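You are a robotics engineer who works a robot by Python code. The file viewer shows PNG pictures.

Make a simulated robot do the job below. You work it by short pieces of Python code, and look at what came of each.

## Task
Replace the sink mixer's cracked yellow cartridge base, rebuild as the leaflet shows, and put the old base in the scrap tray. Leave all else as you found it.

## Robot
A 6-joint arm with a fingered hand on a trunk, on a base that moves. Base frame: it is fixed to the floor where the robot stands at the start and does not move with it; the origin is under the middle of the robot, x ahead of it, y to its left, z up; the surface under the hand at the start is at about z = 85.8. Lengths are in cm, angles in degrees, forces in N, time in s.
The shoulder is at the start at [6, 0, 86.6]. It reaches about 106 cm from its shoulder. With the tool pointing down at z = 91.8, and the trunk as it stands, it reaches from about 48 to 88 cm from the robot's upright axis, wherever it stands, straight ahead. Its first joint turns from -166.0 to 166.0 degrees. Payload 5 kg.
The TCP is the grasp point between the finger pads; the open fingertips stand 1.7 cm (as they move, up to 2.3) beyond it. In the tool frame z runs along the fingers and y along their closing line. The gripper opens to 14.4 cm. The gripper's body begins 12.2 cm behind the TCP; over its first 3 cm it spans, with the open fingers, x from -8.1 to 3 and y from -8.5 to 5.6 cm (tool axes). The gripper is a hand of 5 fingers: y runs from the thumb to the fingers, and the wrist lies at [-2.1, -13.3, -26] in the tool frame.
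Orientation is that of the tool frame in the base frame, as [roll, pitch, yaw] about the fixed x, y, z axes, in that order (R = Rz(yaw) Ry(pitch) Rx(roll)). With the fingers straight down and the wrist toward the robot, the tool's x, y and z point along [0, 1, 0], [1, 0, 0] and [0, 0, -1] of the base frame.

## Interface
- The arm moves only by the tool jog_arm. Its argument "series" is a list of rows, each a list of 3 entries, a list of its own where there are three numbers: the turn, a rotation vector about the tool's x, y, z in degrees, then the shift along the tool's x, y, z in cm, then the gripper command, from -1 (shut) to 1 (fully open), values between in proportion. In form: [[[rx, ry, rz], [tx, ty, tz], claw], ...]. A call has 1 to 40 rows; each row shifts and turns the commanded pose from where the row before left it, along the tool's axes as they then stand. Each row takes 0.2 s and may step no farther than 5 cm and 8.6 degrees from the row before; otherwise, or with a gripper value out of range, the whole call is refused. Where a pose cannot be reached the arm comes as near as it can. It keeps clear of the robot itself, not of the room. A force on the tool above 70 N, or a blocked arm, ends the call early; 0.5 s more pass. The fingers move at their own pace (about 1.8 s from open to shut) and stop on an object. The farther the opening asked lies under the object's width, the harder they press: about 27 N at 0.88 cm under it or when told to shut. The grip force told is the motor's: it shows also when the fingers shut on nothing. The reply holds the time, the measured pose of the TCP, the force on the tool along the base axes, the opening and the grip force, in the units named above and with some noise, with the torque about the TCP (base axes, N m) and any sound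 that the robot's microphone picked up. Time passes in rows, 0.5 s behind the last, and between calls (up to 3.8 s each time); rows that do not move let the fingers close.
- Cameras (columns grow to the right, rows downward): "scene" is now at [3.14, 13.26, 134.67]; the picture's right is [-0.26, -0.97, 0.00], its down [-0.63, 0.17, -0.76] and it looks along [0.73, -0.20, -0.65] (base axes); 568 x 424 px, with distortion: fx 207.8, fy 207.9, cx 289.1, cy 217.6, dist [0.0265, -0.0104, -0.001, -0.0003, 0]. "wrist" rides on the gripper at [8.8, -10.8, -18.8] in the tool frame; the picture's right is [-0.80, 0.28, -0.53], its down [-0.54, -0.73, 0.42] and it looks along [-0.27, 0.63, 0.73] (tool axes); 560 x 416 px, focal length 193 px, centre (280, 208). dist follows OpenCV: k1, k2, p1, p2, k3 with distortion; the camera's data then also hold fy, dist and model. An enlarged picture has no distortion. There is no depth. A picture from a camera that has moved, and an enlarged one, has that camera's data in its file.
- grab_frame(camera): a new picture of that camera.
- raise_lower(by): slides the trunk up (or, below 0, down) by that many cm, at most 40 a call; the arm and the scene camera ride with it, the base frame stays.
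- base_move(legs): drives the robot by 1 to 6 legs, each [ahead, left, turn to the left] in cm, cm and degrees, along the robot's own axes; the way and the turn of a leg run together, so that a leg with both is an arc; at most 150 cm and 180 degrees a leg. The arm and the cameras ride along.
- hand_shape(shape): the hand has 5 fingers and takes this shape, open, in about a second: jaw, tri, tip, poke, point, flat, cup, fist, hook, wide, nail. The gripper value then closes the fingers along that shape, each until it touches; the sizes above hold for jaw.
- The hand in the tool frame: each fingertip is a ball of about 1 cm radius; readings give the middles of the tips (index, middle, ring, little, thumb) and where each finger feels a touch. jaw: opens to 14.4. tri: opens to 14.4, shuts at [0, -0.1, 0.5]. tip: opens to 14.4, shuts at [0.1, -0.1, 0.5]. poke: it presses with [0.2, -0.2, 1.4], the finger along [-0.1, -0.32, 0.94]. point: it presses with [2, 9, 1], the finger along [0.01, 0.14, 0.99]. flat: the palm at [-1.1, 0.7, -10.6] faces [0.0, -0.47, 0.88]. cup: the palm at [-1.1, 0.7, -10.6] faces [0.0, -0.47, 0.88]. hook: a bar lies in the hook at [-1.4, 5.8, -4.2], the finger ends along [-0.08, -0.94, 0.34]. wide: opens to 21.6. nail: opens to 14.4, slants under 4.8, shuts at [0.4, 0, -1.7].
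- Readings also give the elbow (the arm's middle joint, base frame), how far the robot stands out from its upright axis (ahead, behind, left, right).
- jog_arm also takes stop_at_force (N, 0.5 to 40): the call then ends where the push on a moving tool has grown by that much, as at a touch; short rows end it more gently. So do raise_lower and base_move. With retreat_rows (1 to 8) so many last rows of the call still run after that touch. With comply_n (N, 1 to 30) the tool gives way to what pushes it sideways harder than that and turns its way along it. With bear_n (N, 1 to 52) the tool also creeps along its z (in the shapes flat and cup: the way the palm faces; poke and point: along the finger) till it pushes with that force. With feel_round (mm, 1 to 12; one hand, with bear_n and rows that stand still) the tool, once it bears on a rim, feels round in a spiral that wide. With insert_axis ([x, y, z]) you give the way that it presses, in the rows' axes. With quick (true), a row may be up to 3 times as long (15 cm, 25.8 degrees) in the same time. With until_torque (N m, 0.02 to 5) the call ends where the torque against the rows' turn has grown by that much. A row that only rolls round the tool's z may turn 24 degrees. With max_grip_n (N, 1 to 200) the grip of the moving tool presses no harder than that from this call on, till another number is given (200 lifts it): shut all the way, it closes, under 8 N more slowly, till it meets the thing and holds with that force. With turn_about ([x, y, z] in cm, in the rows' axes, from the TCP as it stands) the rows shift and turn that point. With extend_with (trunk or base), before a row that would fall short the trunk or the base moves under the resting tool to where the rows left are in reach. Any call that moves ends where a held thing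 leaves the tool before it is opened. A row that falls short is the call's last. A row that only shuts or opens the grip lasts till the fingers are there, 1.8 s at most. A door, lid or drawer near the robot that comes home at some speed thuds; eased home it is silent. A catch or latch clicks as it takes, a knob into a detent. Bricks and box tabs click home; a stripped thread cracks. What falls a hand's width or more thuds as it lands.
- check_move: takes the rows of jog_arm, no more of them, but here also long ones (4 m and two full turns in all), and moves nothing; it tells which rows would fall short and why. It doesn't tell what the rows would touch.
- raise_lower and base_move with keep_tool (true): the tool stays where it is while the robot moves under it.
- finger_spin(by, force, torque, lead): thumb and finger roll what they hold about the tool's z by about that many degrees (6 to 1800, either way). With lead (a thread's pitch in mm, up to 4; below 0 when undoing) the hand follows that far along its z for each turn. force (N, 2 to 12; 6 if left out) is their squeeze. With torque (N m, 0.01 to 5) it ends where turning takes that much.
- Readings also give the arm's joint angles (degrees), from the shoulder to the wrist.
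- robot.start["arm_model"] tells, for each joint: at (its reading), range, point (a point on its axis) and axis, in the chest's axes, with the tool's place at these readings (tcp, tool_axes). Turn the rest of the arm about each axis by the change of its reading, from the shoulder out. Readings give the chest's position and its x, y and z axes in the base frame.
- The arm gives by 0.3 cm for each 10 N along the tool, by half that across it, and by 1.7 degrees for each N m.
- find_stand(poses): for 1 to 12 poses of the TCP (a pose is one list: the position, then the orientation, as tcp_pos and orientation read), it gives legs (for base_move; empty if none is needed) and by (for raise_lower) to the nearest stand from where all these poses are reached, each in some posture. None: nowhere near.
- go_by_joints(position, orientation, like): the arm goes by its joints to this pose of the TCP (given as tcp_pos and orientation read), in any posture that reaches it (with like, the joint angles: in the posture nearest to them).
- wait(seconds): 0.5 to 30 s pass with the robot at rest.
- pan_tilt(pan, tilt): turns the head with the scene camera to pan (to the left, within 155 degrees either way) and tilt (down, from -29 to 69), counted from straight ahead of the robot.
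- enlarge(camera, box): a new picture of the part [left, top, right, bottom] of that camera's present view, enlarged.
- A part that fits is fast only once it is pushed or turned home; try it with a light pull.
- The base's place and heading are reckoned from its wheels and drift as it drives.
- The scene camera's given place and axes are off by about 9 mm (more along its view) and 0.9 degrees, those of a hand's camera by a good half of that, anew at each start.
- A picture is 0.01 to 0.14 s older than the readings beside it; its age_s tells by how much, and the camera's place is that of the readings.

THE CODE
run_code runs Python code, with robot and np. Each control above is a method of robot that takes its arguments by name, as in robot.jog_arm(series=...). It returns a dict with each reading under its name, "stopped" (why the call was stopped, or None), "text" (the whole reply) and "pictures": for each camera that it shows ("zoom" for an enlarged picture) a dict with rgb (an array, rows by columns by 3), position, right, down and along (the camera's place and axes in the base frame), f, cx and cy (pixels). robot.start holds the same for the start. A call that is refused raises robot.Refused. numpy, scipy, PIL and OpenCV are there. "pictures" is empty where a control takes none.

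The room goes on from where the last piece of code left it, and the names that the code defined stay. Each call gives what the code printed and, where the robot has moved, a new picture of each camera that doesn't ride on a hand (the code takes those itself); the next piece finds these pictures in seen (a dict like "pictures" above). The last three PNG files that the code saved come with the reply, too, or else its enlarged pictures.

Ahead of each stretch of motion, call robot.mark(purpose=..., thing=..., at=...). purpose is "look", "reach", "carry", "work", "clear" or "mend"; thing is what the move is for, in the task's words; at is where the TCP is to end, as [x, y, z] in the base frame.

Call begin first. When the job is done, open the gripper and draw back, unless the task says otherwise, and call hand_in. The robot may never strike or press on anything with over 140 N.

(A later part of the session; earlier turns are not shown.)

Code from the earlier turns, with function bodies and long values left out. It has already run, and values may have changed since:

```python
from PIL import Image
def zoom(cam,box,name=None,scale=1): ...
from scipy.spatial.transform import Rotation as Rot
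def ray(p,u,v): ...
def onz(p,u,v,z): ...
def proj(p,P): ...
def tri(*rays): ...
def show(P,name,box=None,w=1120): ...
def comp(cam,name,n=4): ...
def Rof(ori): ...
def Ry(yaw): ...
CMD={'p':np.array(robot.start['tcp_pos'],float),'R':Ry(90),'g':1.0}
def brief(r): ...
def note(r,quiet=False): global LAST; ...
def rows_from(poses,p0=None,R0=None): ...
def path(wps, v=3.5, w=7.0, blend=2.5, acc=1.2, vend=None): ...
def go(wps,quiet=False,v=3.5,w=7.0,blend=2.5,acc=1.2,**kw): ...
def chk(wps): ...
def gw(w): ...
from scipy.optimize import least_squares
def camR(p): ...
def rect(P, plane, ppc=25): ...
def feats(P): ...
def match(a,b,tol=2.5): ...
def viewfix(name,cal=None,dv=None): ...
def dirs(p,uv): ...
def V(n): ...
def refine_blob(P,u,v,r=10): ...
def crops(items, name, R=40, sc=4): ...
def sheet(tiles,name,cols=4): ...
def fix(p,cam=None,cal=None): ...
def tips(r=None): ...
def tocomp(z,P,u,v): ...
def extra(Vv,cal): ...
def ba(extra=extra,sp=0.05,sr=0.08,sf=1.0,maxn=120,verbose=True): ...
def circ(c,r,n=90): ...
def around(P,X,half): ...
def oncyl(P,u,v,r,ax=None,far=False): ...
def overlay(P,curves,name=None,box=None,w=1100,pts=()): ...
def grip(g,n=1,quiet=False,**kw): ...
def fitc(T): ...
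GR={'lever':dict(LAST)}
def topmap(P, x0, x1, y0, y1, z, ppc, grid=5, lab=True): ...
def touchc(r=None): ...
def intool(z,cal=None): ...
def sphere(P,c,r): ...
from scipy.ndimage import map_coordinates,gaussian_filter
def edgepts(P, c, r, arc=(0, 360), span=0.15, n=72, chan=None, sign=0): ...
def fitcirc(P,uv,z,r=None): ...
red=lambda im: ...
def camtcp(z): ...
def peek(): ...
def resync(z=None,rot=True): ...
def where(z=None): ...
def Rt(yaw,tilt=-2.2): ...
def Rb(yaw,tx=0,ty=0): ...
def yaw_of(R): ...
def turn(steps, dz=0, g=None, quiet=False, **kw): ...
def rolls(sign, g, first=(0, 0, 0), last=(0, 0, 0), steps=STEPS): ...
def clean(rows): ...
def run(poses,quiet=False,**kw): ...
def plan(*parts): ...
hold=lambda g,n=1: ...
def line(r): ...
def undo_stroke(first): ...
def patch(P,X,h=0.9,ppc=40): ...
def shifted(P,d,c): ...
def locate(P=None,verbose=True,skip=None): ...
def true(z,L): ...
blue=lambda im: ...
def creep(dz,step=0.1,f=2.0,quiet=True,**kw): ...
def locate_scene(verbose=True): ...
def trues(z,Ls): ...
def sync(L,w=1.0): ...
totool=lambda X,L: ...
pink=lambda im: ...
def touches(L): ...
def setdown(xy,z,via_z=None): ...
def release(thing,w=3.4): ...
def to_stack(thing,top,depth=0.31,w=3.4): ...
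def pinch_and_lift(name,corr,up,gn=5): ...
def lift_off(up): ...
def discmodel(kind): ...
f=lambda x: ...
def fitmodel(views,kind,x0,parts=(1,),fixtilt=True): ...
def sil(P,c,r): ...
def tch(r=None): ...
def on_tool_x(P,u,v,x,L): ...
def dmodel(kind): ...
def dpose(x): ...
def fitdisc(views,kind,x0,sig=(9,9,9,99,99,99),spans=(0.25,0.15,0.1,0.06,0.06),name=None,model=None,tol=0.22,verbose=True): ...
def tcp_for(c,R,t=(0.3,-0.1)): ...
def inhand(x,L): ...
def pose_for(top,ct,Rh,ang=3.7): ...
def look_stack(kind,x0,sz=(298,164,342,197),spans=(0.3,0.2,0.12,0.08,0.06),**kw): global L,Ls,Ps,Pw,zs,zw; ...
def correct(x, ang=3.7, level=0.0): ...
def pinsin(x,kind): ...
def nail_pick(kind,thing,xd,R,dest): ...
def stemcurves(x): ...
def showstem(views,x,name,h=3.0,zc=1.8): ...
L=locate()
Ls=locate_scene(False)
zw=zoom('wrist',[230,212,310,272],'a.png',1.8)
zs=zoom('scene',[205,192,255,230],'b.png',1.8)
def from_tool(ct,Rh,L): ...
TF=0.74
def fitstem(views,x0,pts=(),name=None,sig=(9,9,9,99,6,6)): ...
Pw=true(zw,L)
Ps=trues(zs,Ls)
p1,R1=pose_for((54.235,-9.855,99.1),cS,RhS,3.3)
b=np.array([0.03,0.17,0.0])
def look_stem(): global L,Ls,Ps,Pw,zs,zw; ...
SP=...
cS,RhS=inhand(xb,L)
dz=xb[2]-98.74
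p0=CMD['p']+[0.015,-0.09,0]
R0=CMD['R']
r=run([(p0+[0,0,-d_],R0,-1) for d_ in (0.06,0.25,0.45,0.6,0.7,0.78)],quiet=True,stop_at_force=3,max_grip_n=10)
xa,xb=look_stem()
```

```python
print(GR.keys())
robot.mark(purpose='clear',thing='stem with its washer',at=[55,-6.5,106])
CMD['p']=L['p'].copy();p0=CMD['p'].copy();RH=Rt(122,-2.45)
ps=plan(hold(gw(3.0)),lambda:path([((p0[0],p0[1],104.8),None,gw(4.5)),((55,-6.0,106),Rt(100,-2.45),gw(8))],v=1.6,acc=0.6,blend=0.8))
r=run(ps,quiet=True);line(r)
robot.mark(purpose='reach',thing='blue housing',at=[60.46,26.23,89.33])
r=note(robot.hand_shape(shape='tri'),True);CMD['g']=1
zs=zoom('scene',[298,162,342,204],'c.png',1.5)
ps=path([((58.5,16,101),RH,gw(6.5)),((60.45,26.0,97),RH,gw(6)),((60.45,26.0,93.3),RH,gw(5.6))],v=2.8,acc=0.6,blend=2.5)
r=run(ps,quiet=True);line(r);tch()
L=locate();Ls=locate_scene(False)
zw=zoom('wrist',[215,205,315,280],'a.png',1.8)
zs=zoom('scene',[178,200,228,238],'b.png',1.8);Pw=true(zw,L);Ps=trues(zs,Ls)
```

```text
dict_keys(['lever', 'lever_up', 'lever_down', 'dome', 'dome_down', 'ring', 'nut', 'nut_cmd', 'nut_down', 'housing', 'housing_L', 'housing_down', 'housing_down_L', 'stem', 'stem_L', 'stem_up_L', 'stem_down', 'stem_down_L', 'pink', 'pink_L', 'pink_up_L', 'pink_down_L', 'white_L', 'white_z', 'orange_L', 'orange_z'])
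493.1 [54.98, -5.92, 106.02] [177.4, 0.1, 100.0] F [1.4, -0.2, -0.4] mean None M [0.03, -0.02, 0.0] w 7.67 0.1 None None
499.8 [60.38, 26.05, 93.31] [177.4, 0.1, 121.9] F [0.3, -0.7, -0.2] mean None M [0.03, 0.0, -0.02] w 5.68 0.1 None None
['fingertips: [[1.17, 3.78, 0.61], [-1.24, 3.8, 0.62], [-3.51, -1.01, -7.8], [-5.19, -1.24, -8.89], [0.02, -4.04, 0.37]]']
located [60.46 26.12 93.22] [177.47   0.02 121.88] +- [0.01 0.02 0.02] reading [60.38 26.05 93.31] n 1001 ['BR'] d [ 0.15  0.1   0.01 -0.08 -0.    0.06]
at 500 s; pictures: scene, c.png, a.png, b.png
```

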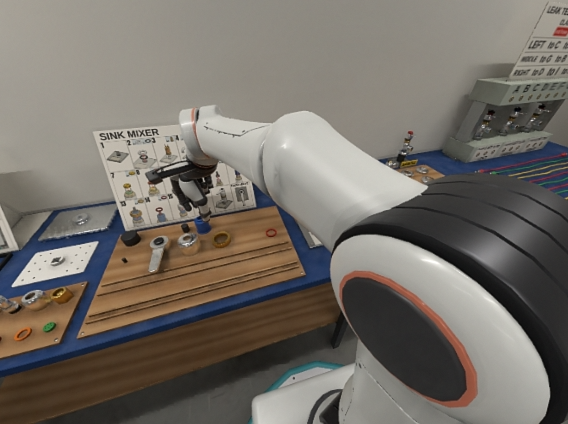

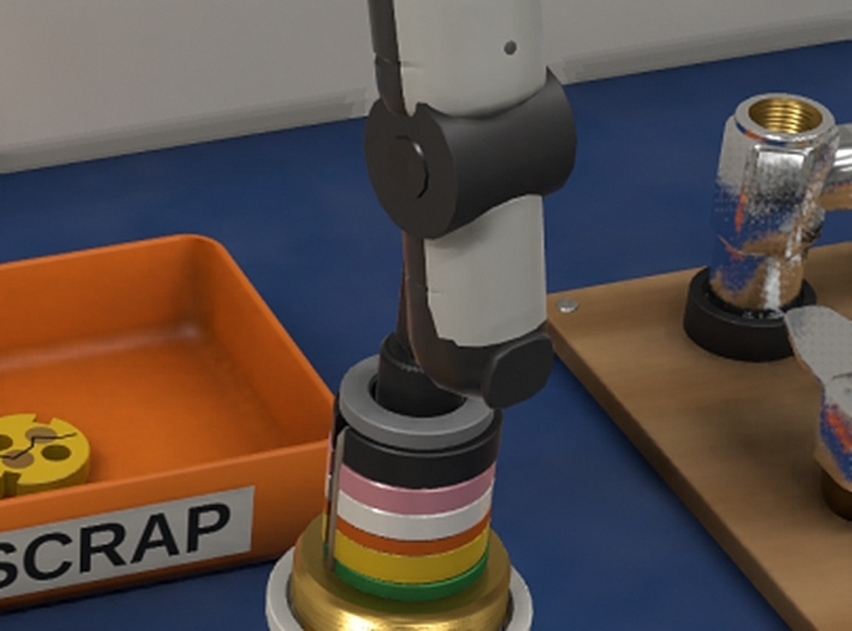

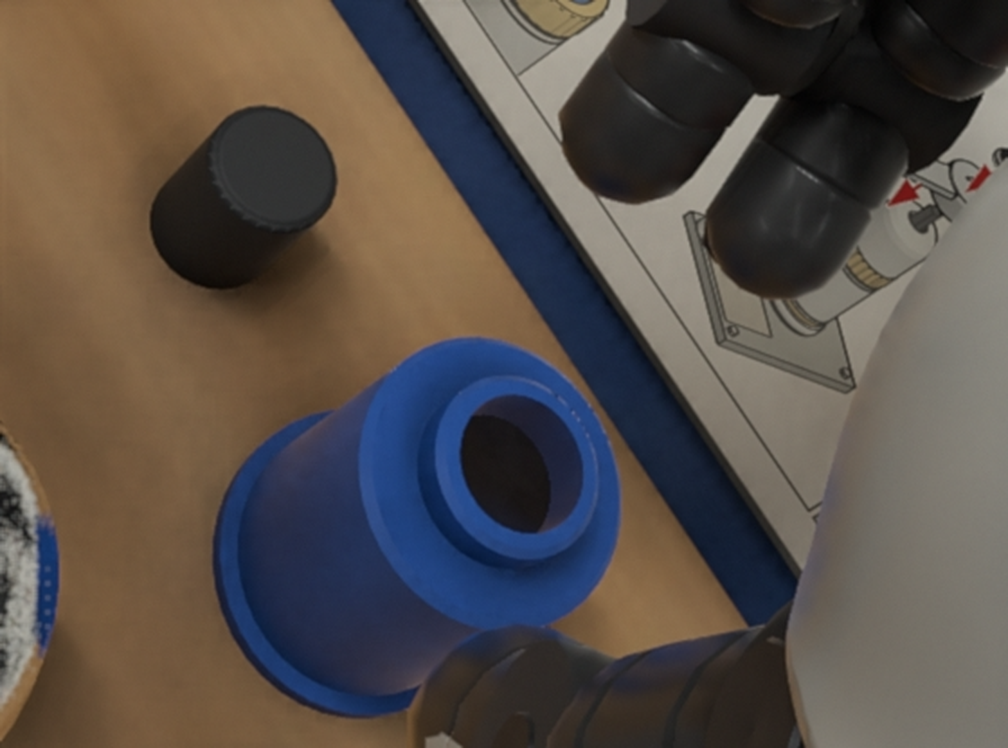

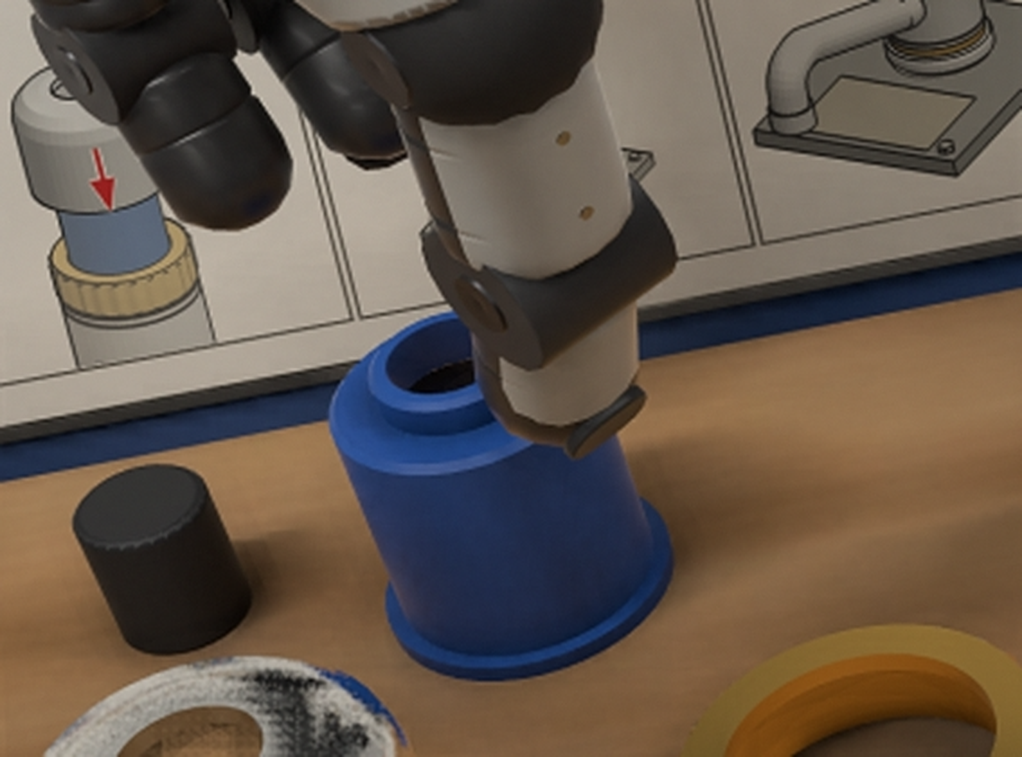

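```python
def fitrev(views,x0,rings,chan,name=None,sig=(9,9,9,6,6),spans=(0.3,0.15,0.08,0.06),thr=60,h=3.2,zc=2,free_r=False,verbose=True):
    # rings: (radius, height, side: +1 near arc, -1 far arc, 0 all; sign of chan's change outward)
    x=np.array(x0,float);x0=x.copy();ims=[gaussian_filter(chan(P['rgb'].astype(float)),0.7) for P in views]
    a=np.linspace(0,2*np.pi,72,endpoint=False);N=np.c_[np.cos(a),np.sin(a),0*a];pose=lambda x:(x[:3],Rot.from_euler('xy',x[3:5],degrees=True))
    for sp in spans:
        c,R=pose(x);s=np.linspace(-sp-.04,sp+.04,41);obs=[]
        for P,im in zip(views,ims):
            v=P['position']-c;v[2]=0;v/=np.linalg.norm(v)
            for k_,(r_,z_,side,sg) in enumerate(rings):
                M=N*r_+[0,0,z_];X=c+R.apply(M);Nn=R.apply(N);idx=[];U=[];n2=[]
                for i in np.where((Nn@v*side>0.15)|(side==0))[0]:
                    uv=proj(P,X[i]+np.outer(s,Nn[i]))
                    if uv.min()<2 or uv[:,0].max()>im.shape[1]-2 or uv[:,1].max()>im.shape[0]-2: continue
                    pr=map_coordinates(im,[uv[:,1]-.5,uv[:,0]-.5],order=1);g=np.gradient(pr);g=g*sg if sg else abs(g);j=g[2:-2].argmax()+2
                    if g[j]/(s[1]-s[0])<thr: continue
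                    w=np.maximum(g-0.5*g[j],0)*(abs(np.arange(41)-j)<8);q=(uv*w[:,None]).sum(0)/w.sum()
                    t2=np.diff(proj(P,[X[i],X[i]+0.05*np.cross([0,0,1],Nn[i])]),axis=0)[0];t2/=np.linalg.norm(t2);idx.append(i);U.append(q);n2.append([t2[1],-t2[0]])
                if idx: obs.append((P,M[idx],np.array(U),np.array(n2),P['f']/((c-P['position'])@P['along']),k_))
        def f(x):
            c,R=pose(x);out=[]
            for P,M,U,n2,sc,k_ in obs:
                e=((proj(P,c+R.apply(M))-U)*n2).sum(1)/sc/max(0.015,sp/8);out.append(np.sign(e)*np.sqrt(np.log1p(e**2))*0.6)
            return np.concatenate(out+[(x-x0)/np.array(sig)*3])
        S=least_squares(f,x,x_scale=[.1,.1,.1,3,3]);x=S.x
    c,R=pose(x)
    if verbose: print('fit',x,'+-',np.sqrt(np.diag(np.linalg.inv(S.jac.T@S.jac))),[(o[5],len(o[1]),round(float(np.median(((proj(o[0],c+R.apply(o[1]))-o[2])*o[3]).sum(1)/o[4])),3)) for o in obs])
    if name: showrev(views,x,rings,name,h,zc)
    return x
def showrev(views,x,rings,name,h=3.2,zc=2,extra=()):
    c=np.array(x[:3]);R=Rot.from_euler('xy',x[3:5],degrees=True);o=[]
    for P in views:
        m=c+[0,0,zc];u=proj(P,m)[0];hh=P['f']/((m-P['position'])@P['along'])*h
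        o.append(overlay(P,[c+R.apply(circ((0,0,r_[1]),r_[0],60)) for r_ in rings]+list(extra),None,box=(u[0]-hh,u[1]-hh,u[0]+hh,u[1]+hh),w=760)[:759])
    Image.fromarray(np.hstack(o)).save(name)
bl=lambda im:100*(im[...,2]-im[...,0])/(im.sum(-1)+20)
HR=[(2.14,0.02,1,-1),(1.9,4.15,-1,-1)]
xH=fitrev([Pw,Ps],[60.46,26.23,85.82,0,0],HR,bl,sig=(9,9,9,.01,.01))
showrev([Pw,Ps],xH,HR+[(1.15,4.8,0,0),(0.87,4.8,0,0)],'c.png')
```

```text
fit [60.31 26.26 85.86  0.    0.  ] +- [0.01 0.01 0.02 0.   0.  ] [(0, 32, 0.003), (1, 32, 0.07), (0, 33, 0.006), (1, 14, 0.054)]
at 500 s; pictures: c.png
```

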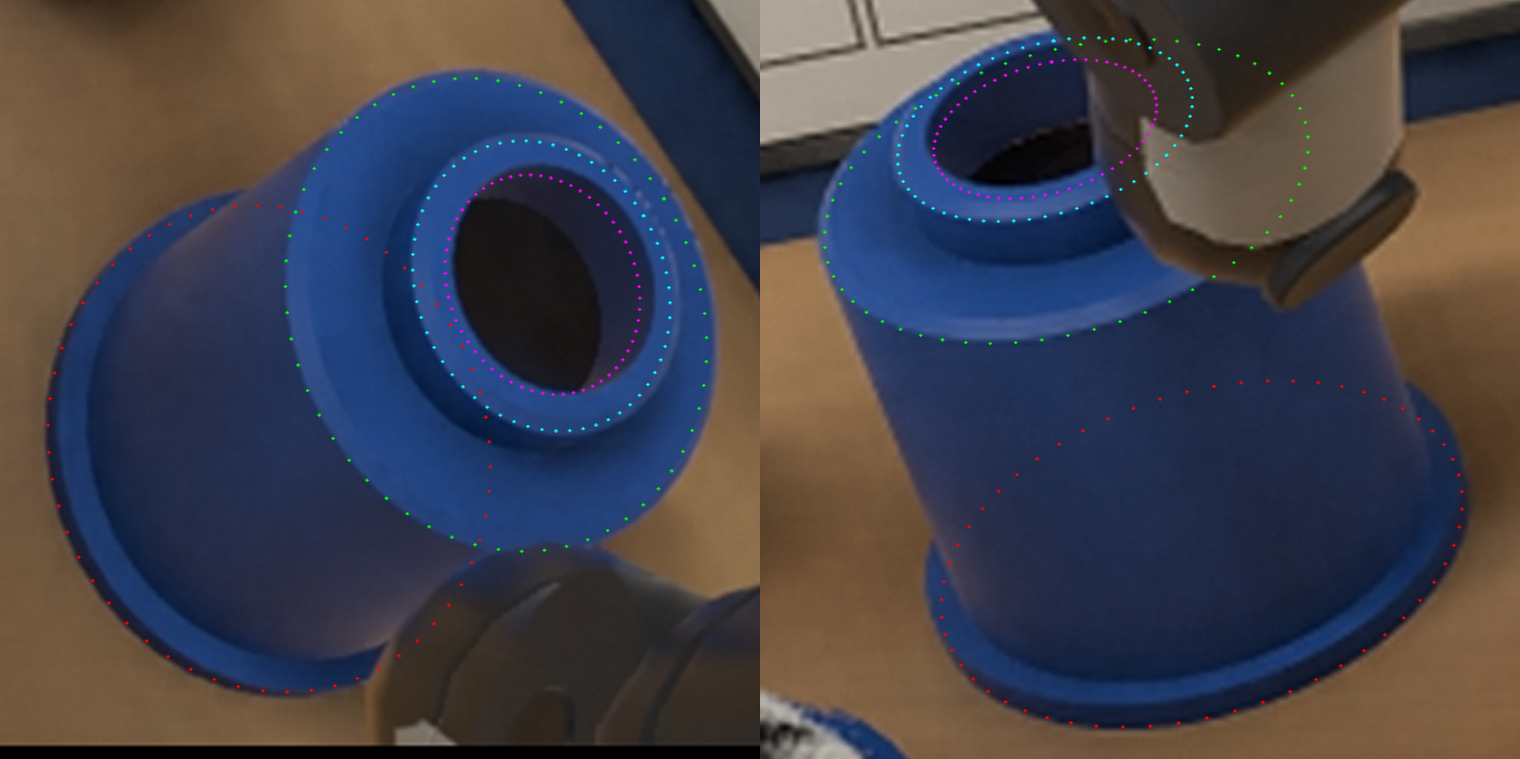

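```python
HR=[(2.15,0.02,1,-1),(1.92,4.22,-1,-1)]
tgt=np.r_[tcp_for(xH,RH,(0.0,-0.03)),89.33];print(tgt)
CMD['p']=CMD['p']+0.7*(L['p']-CMD['p'])
ps=plan(lambda:path([(tgt+[0,0,2.2],RH,gw(5.0)),(tgt,RH,gw(4.8))],v=1.0,acc=0.4,blend=0.8),hold(-1,2))
r=run(ps,quiet=True,max_grip_n=10);line(r);tch()
LG=locate();CMD['p']=LG['p'].copy()
robot.mark(purpose='carry',thing='blue housing',at=[54.24,-9.85,98.9])
p0=CMD['p'].copy()
r=run([(p0+[0,0,d_],RH,-1) for d_ in np.cumsum([0.4,0.9,1.0,0.7])],quiet=True,max_grip_n=10);line(r);tch()
L=locate();Ls=locate_scene(False)
zw=zoom('wrist',[225,205,315,272],'a.png',1.8)
zs=zoom('scene',[175,194,225,232],'b.png',1.8);Pw=true(zw,L);Ps=trues(zs,Ls)
x=fitrev([Pw,Ps],np.r_[L['p']+L['R'].apply(totool(xH[:3],LG)),0,0],HR+[(0.87,4.93,1,0)],bl,thr=40)
showrev([Pw,Ps],x,HR+[(1.15,4.93,0,0),(0.87,4.93,0,0)],'c.png')
def revhand(x,L):
    ct=totool(x[:3],L);Rh=L['R'].inv()*Rot.from_euler('xy',x[3:5],degrees=True);print('in tool',ct,Rh.apply([0,0,1]));return ct,Rh
ct,Rh=revhand(x,L)
```

```text
[60.34 26.28 89.33]
502.8 [60.27, 26.18, 89.35] [177.4, 0.1, 121.9] F [-0.6, -0.3, 0.3] mean [0.14, 0.03, 0.13] M [0.01, 0.01, -0.04] w 2.99 10.0 None None
['fingertips: [[1.2, 2.54, 0.63], [-1.18, 2.54, 0.55], [-3.51, -1.05, -8.4], [-5.07, -1.12, -9.31], [0.0, -2.67, 0.35]]', 'touch: [[0.99, 1.84, 0.63], [-0.78, 1.87, 0.52], -, -, [-0.08, -1.81, 0.39]]']
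located [60.35 26.28 89.25] [177.5    0.01 121.84] +- [0.01 0.02 0.02] reading [60.27 26.18 89.35] n 933 ['BR'] d [ 0.06  0.12 -0.04 -0.12  0.05  0.09]
504.0 [60.26, 26.27, 92.4] [177.4, 0.1, 121.9] F [-0.9, 0.5, -0.9] mean None M [0.0, 0.01, 0.02] w 3.09 10.4 None None
['fingertips: [[1.2, 2.54, 0.63], [-1.18, 2.54, 0.55], [-3.57, -0.64, -9.16], [-5.21, -0.72, -9.99], [0.0, -2.67, 0.35]]', 'touch: [[0.88, 1.74, 0.46], [-0.78, 1.79, 0.45], -, -, [0.01, -1.78, 0.33]]']
located [60.4  26.29 92.32] [177.48   0.05 121.88] +- [0.01 0.02 0.02] reading [60.26 26.27 92.4 ] n 973 ['BR'] d [ 0.04  0.11 -0.14  0.04  0.07 -0.05]
fit [60.37 26.33 89.05 -0.18  0.16] +- [0.01 0.01 0.01 0.15 0.12] [(0, 25, 0.003), (1, 32, 0.02), (2, 32, 0.0), (0, 33, 0.016), (1, 18, 0.004), (2, 19, -0.001)]
in tool [ 0.05 -0.16  3.26] [ 0.    0.05 -1.  ]
at 504 s; pictures: scene, a.png, b.png, c.png
```

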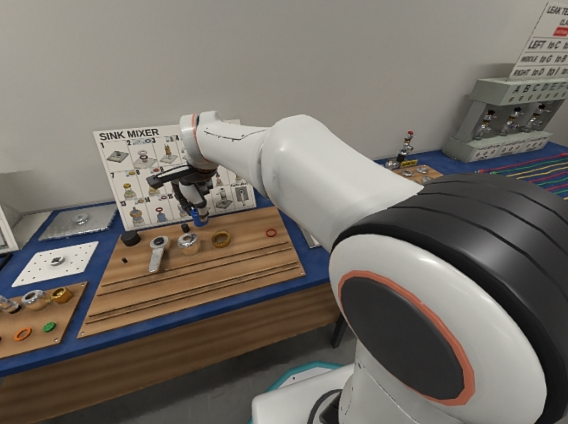

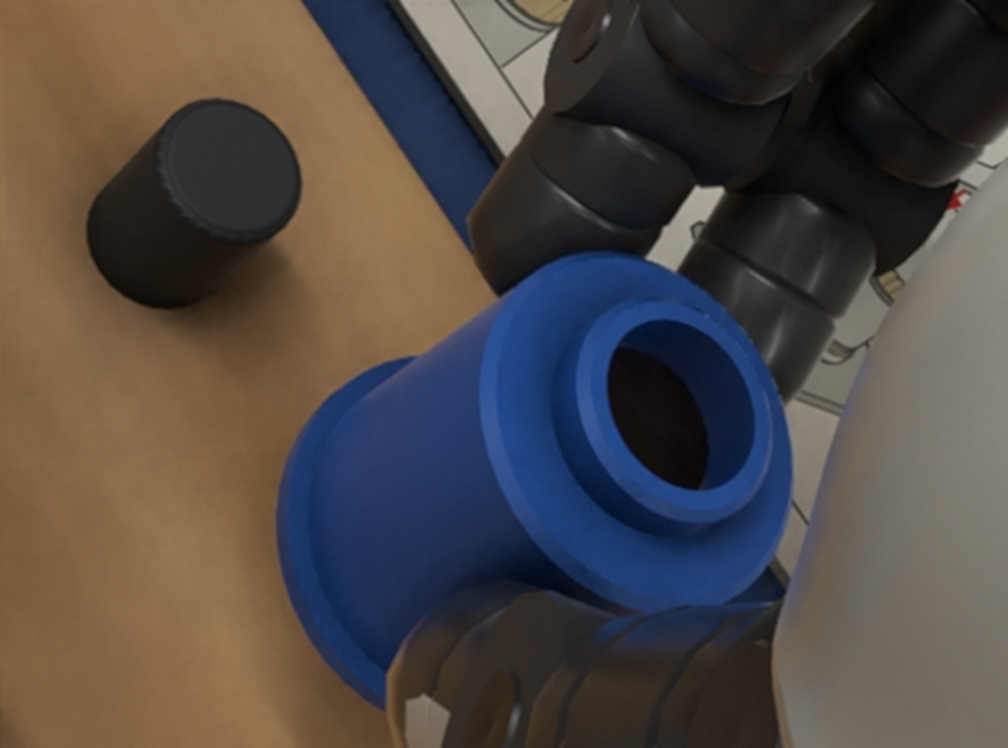

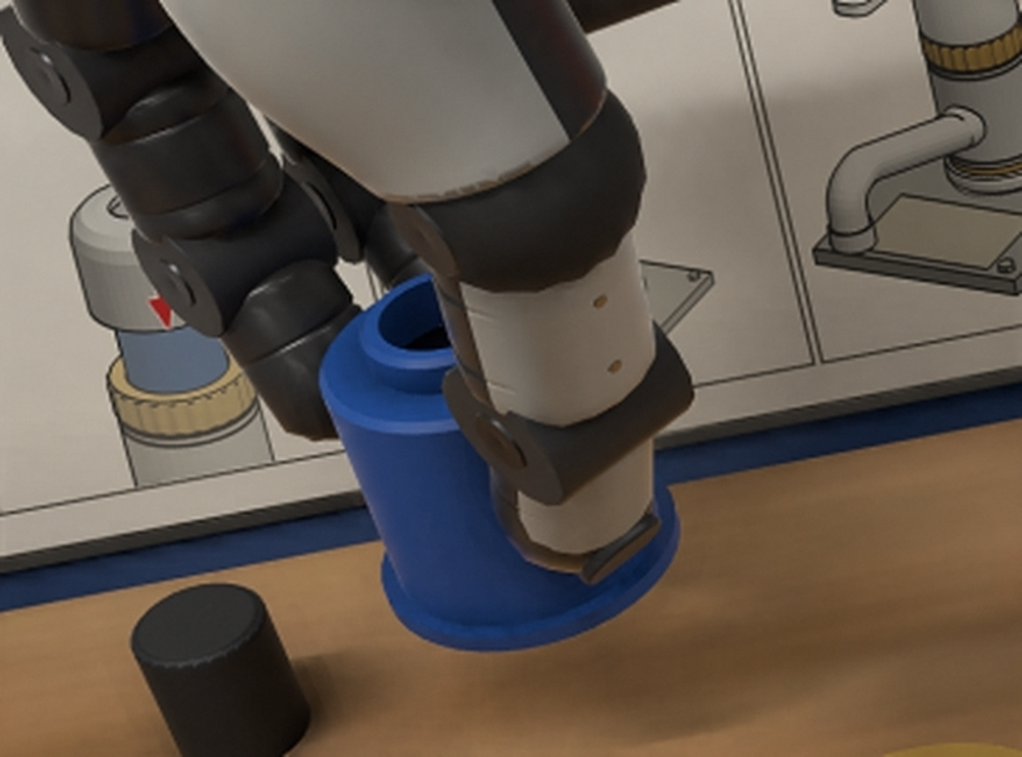

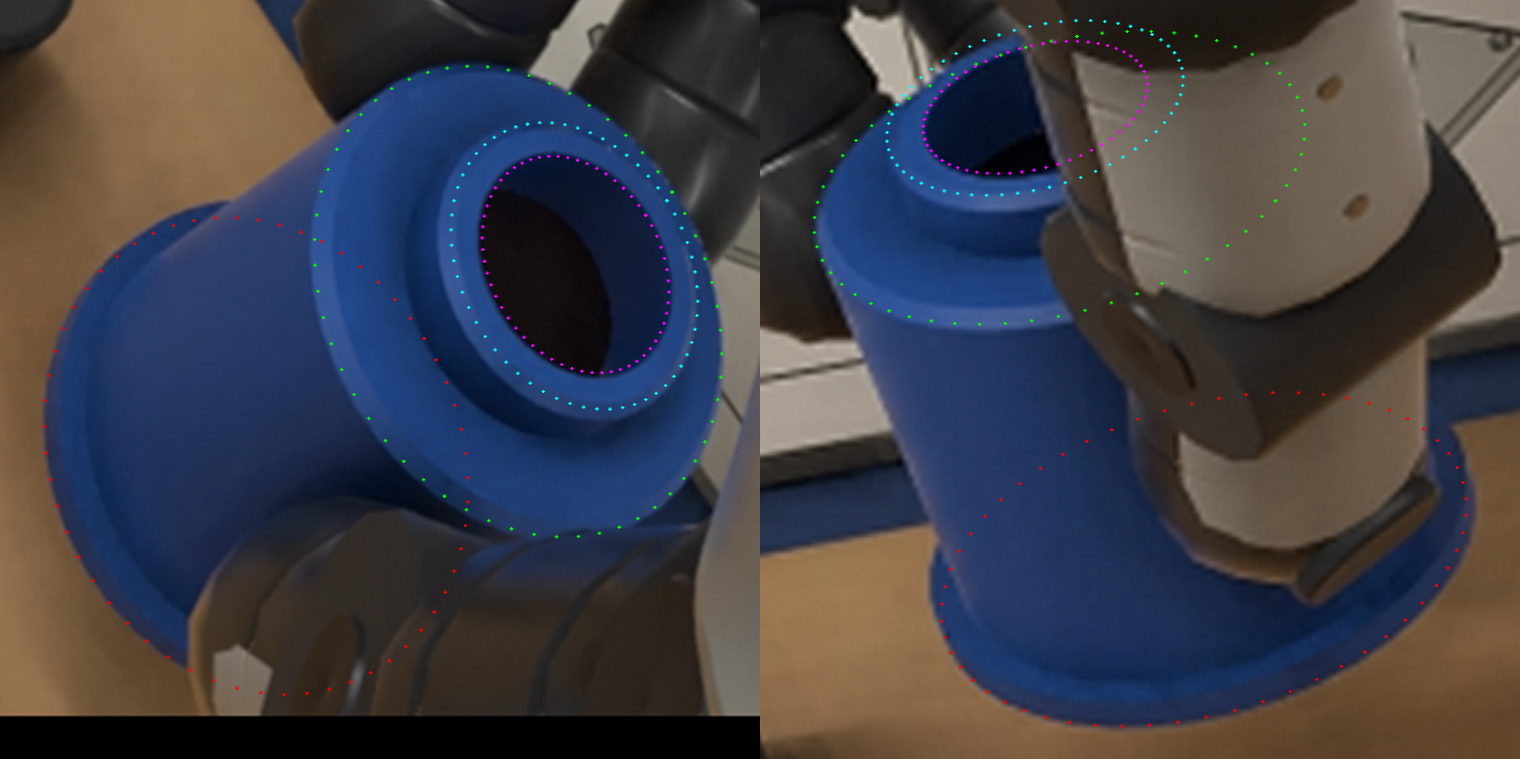

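```python
CMD['p']=L['p'].copy();ct=np.array([0.05,-0.165,3.38])
R1=RH;p1=np.array([54.235,-9.855,99.55])-R1.apply(ct);print(p1)
b=np.array([0.03,0.2,0.0])
r=go([(CMD['p']+[0,-1,6],None,None),((55.5,-2,108),R1,None),(p1+b+[0,0,5.2],R1,None),(p1+b,R1,None)],quiet=True,v=2.8,acc=0.55,blend=1.6,max_grip_n=10);line(r);tch()
def look_h(sz=(296,160,344,196)):
    global L,Ls,zw,zs,Pw,Ps
    L=locate();Ls=locate_scene(False)
    zw=zoom('wrist',[225,210,315,277],'a.png',1.8);zs=zoom('scene',list(sz),'b.png',1.8);Pw=true(zw,L);Ps=trues(zs,Ls)
    x0=np.r_[L['p']+L['R'].apply(ct),0,0];print('by hand',x0)
    x=fitrev([Pw,Ps],x0,HR+[(0.87,4.93,1,0)],lambda im:100*(im[...,2]-im[...,1])/(im.sum(-1)+20),thr=25,spans=(0.15,0.1,0.06))
    showrev([Pw,Ps],x,HR+[(1.15,4.93,0,0),(0.87,4.93,0,0)],'c.png');return x
x=look_h()
```

```text
[ 54.28  -9.89 102.93]
509.5 [54.07, -9.83, 102.73] [177.4, 0.0, 121.9] F [-0.9, -0.5, -1.4] mean None M [0.0, 0.0, 0.02] w 3.09 10.0 None None
['fingertips: [[1.2, 2.54, 0.63], [-1.18, 2.54, 0.55], [-3.58, -0.61, -9.34], [-5.31, -0.84, -9.96], [0.14, -2.74, 0.41]]', 'touch: [[0.93, 1.88, 0.48], [-0.82, 1.82, 0.55], -, -, [0.07, -1.79, 0.37]]']
located [ 54.11  -9.84 102.74] [177.41   0.01 121.84] +- [0.02 0.01 0.02] reading [ 54.07  -9.83 102.73] n 2740 ['BR', 'FR', 'pBL', 'pBR', 'pFL', 'pFR', 'rF'] d [ 0.05 -0.19 -0.02 -0.04 -0.03 -0.04]
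by hand [54.07 -9.81 99.36  0.    0.  ]
fit [54.17 -9.75 99.41  0.45 -0.13] +- [0.02 0.01 0.01 0.15 0.17] [(0, 23, 0.044), (1, 32, 0.028), (2, 32, 0.002), (0, 33, 0.045), (1, 23, 0.002), (2, 32, 0.013)]
at 510 s; pictures: scene, a.png, b.png, c.png
```

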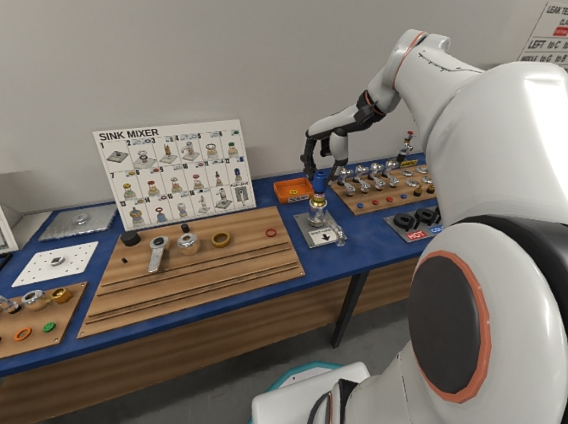

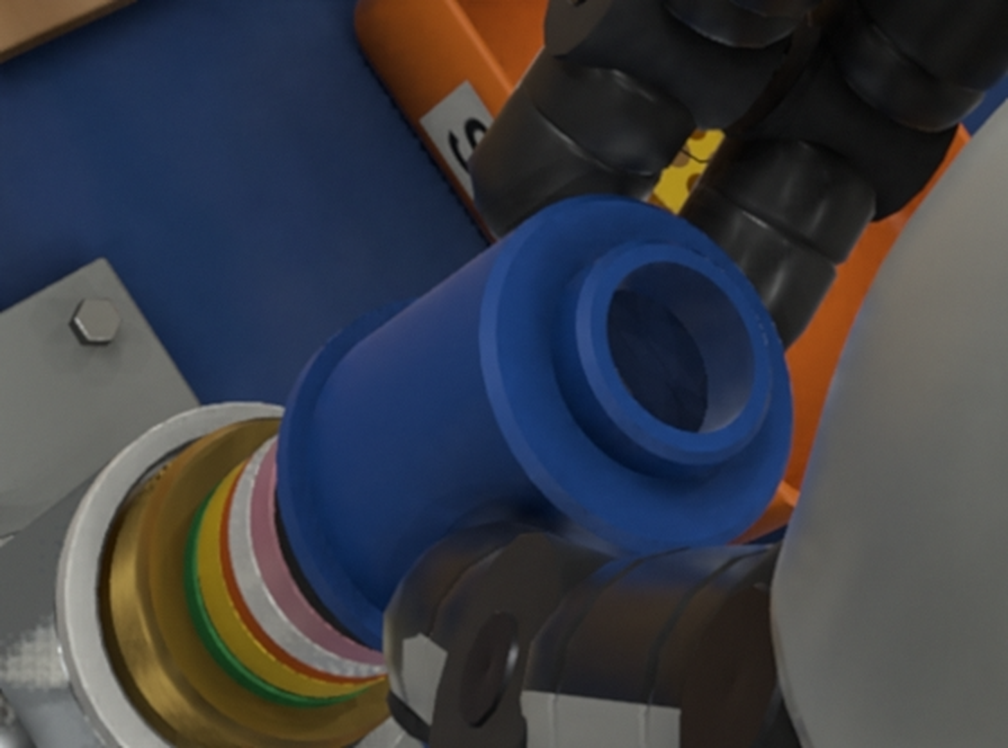

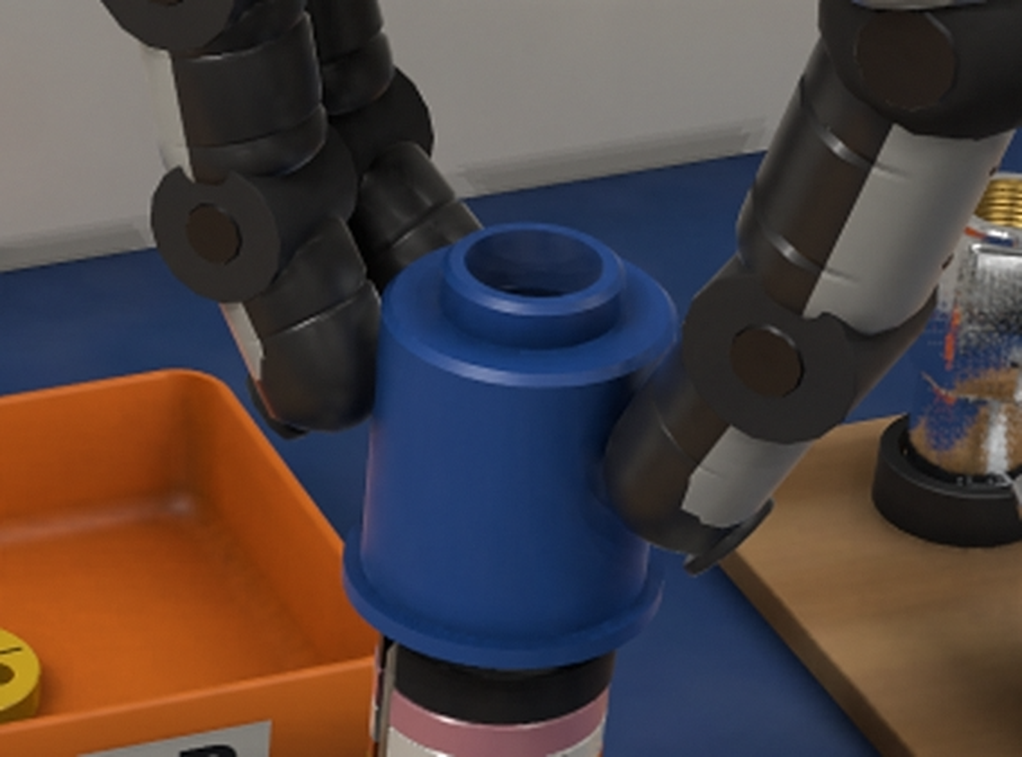

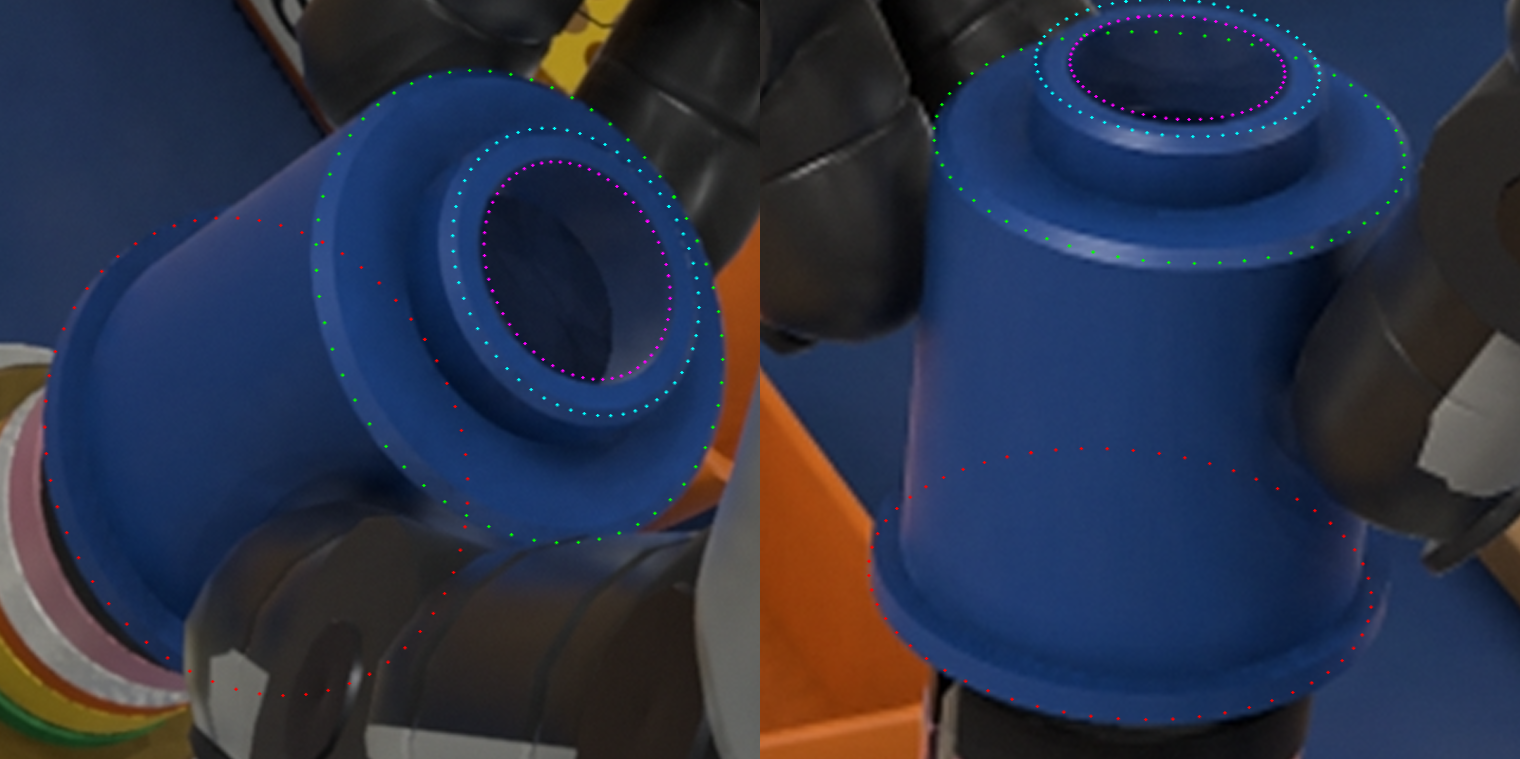

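```python
ch2=lambda im:100*(im[...,2]-im[...,1])/(im.sum(-1)+20)
for rf,rs,zs_ in[(2.2,1.95,4.17),(2.22,1.97,4.15),(2.2,1.97,4.12)]:
    HR=[(rf,0.02,1,-1),(rs,zs_,-1,-1)]
    x=fitrev([Pw,Ps],[54.12,-9.8,99.38,0,0],HR+[(0.88,4.88,1,0)],ch2,thr=25,spans=(0.12,0.08,0.06),sig=(9,9,9,.3,.3))
HR=[(2.2,0.02,1,-1),(1.96,4.15,-1,-1)]
showrev([Pw,Ps],x,HR+[(1.12,4.88,0,0),(0.88,4.88,0,0)],'c.png',extra=[circ((54.235,-9.855,98.02),1.66,60)])
print(GR['housing_L']['p'])
```

```text
fit [54.19 -9.79 99.42  0.    0.06] +- [0.01 0.01 0.01 0.09 0.09] [(0, 24, 0.029), (1, 32, 0.006), (2, 32, -0.004), (0, 33, 0.041), (1, 23, 0.002), (2, 32, -0.017)]
fit [54.19 -9.8  99.41 -0.02  0.05] +- [0.01 0.01 0.01 0.09 0.08] [(0, 24, 0.011), (1, 32, -0.0), (2, 32, -0.005), (0, 33, 0.032), (1, 24, 0.001), (2, 32, -0.009)]
fit [54.18 -9.79 99.44  0.02  0.02] +- [0.01 0.01 0.01 0.09 0.08] [(0, 24, 0.031), (1, 32, 0.009), (2, 32, -0.001), (0, 33, 0.034), (1, 24, 0.006), (2, 32, 0.0)]
[54.17 -9.95 98.91]
at 510 s; pictures: c.png
```

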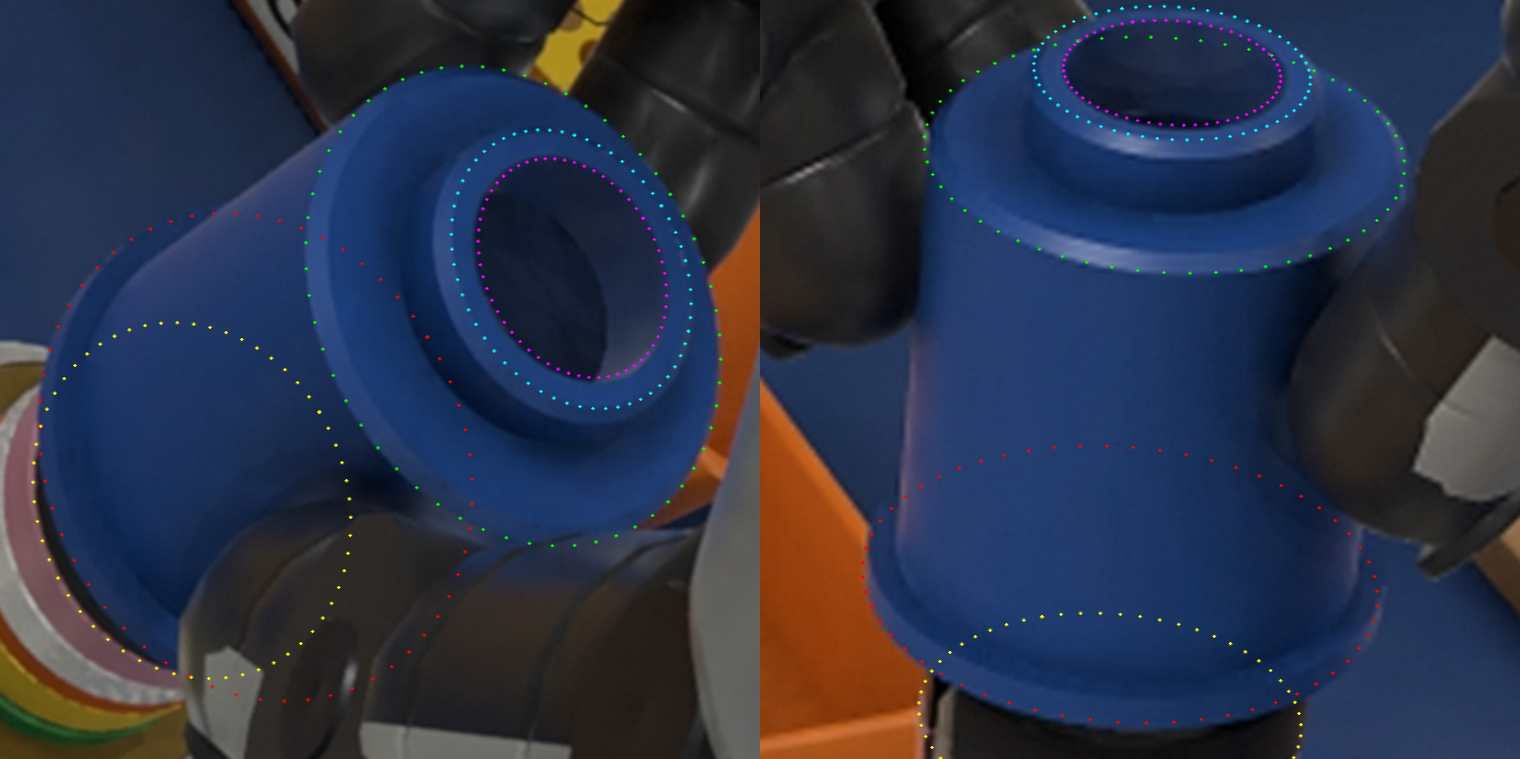

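```python
ct=totool([54.18,-9.79,99.42],L)
p0=CMD['p']+[0.04,-0.07,0];R0=CMD['R']
r=run([(p0+[0,0,-d_],R0,-1) for d_ in np.cumsum([0.15,0.2,0.2,0.2,0.2,0.2,0.25,0.25,0.25,0.3,0.3,0.3,0.3,0.3,0.25,0.15,0.12,0.1])],quiet=True,stop_at_force=5,max_grip_n=10);line(r);tch()
x=look_h((296,168,344,204))
```

```text
513.5 [54.05, -9.68, 98.96] [177.5, 0.0, 122.0] F [-0.1, -1.0, 1.5] mean None M [-0.05, 0.01, 0.02] w 3.08 10.3 None None
['fingertips: [[1.2, 2.54, 0.63], [-1.18, 2.54, 0.55], [-3.58, -0.61, -9.34], [-5.31, -0.84, -9.96], [0.14, -2.74, 0.41]]', 'touch: [[0.86, 1.8, 0.54], [-0.79, 1.8, 0.52], -, -, [0.01, -1.81, 0.41]]']
located [54.21 -9.83 98.83] [177.5   -0.   121.85] +- [0.01 0.01 0.02] reading [54.05 -9.68 98.96] n 2307 ['BR', 'FR', 'pBL', 'pFL', 'pFR', 'rF'] d [ 0.15 -0.14 -0.07 -0.07 -0.05  0.02]
by hand [54.28 -9.78 95.5   0.    0.  ]
fit [54.25 -9.84 95.51 -0.74 -0.13] +- [0.01 0.01 0.01 0.14 0.14] [(0, 24, 0.001), (1, 26, 0.042), (2, 32, -0.005), (0, 33, 0.015), (1, 24, 0.02), (2, 33, 0.01)]
at 513 s; pictures: scene, a.png, b.png, c.png
```

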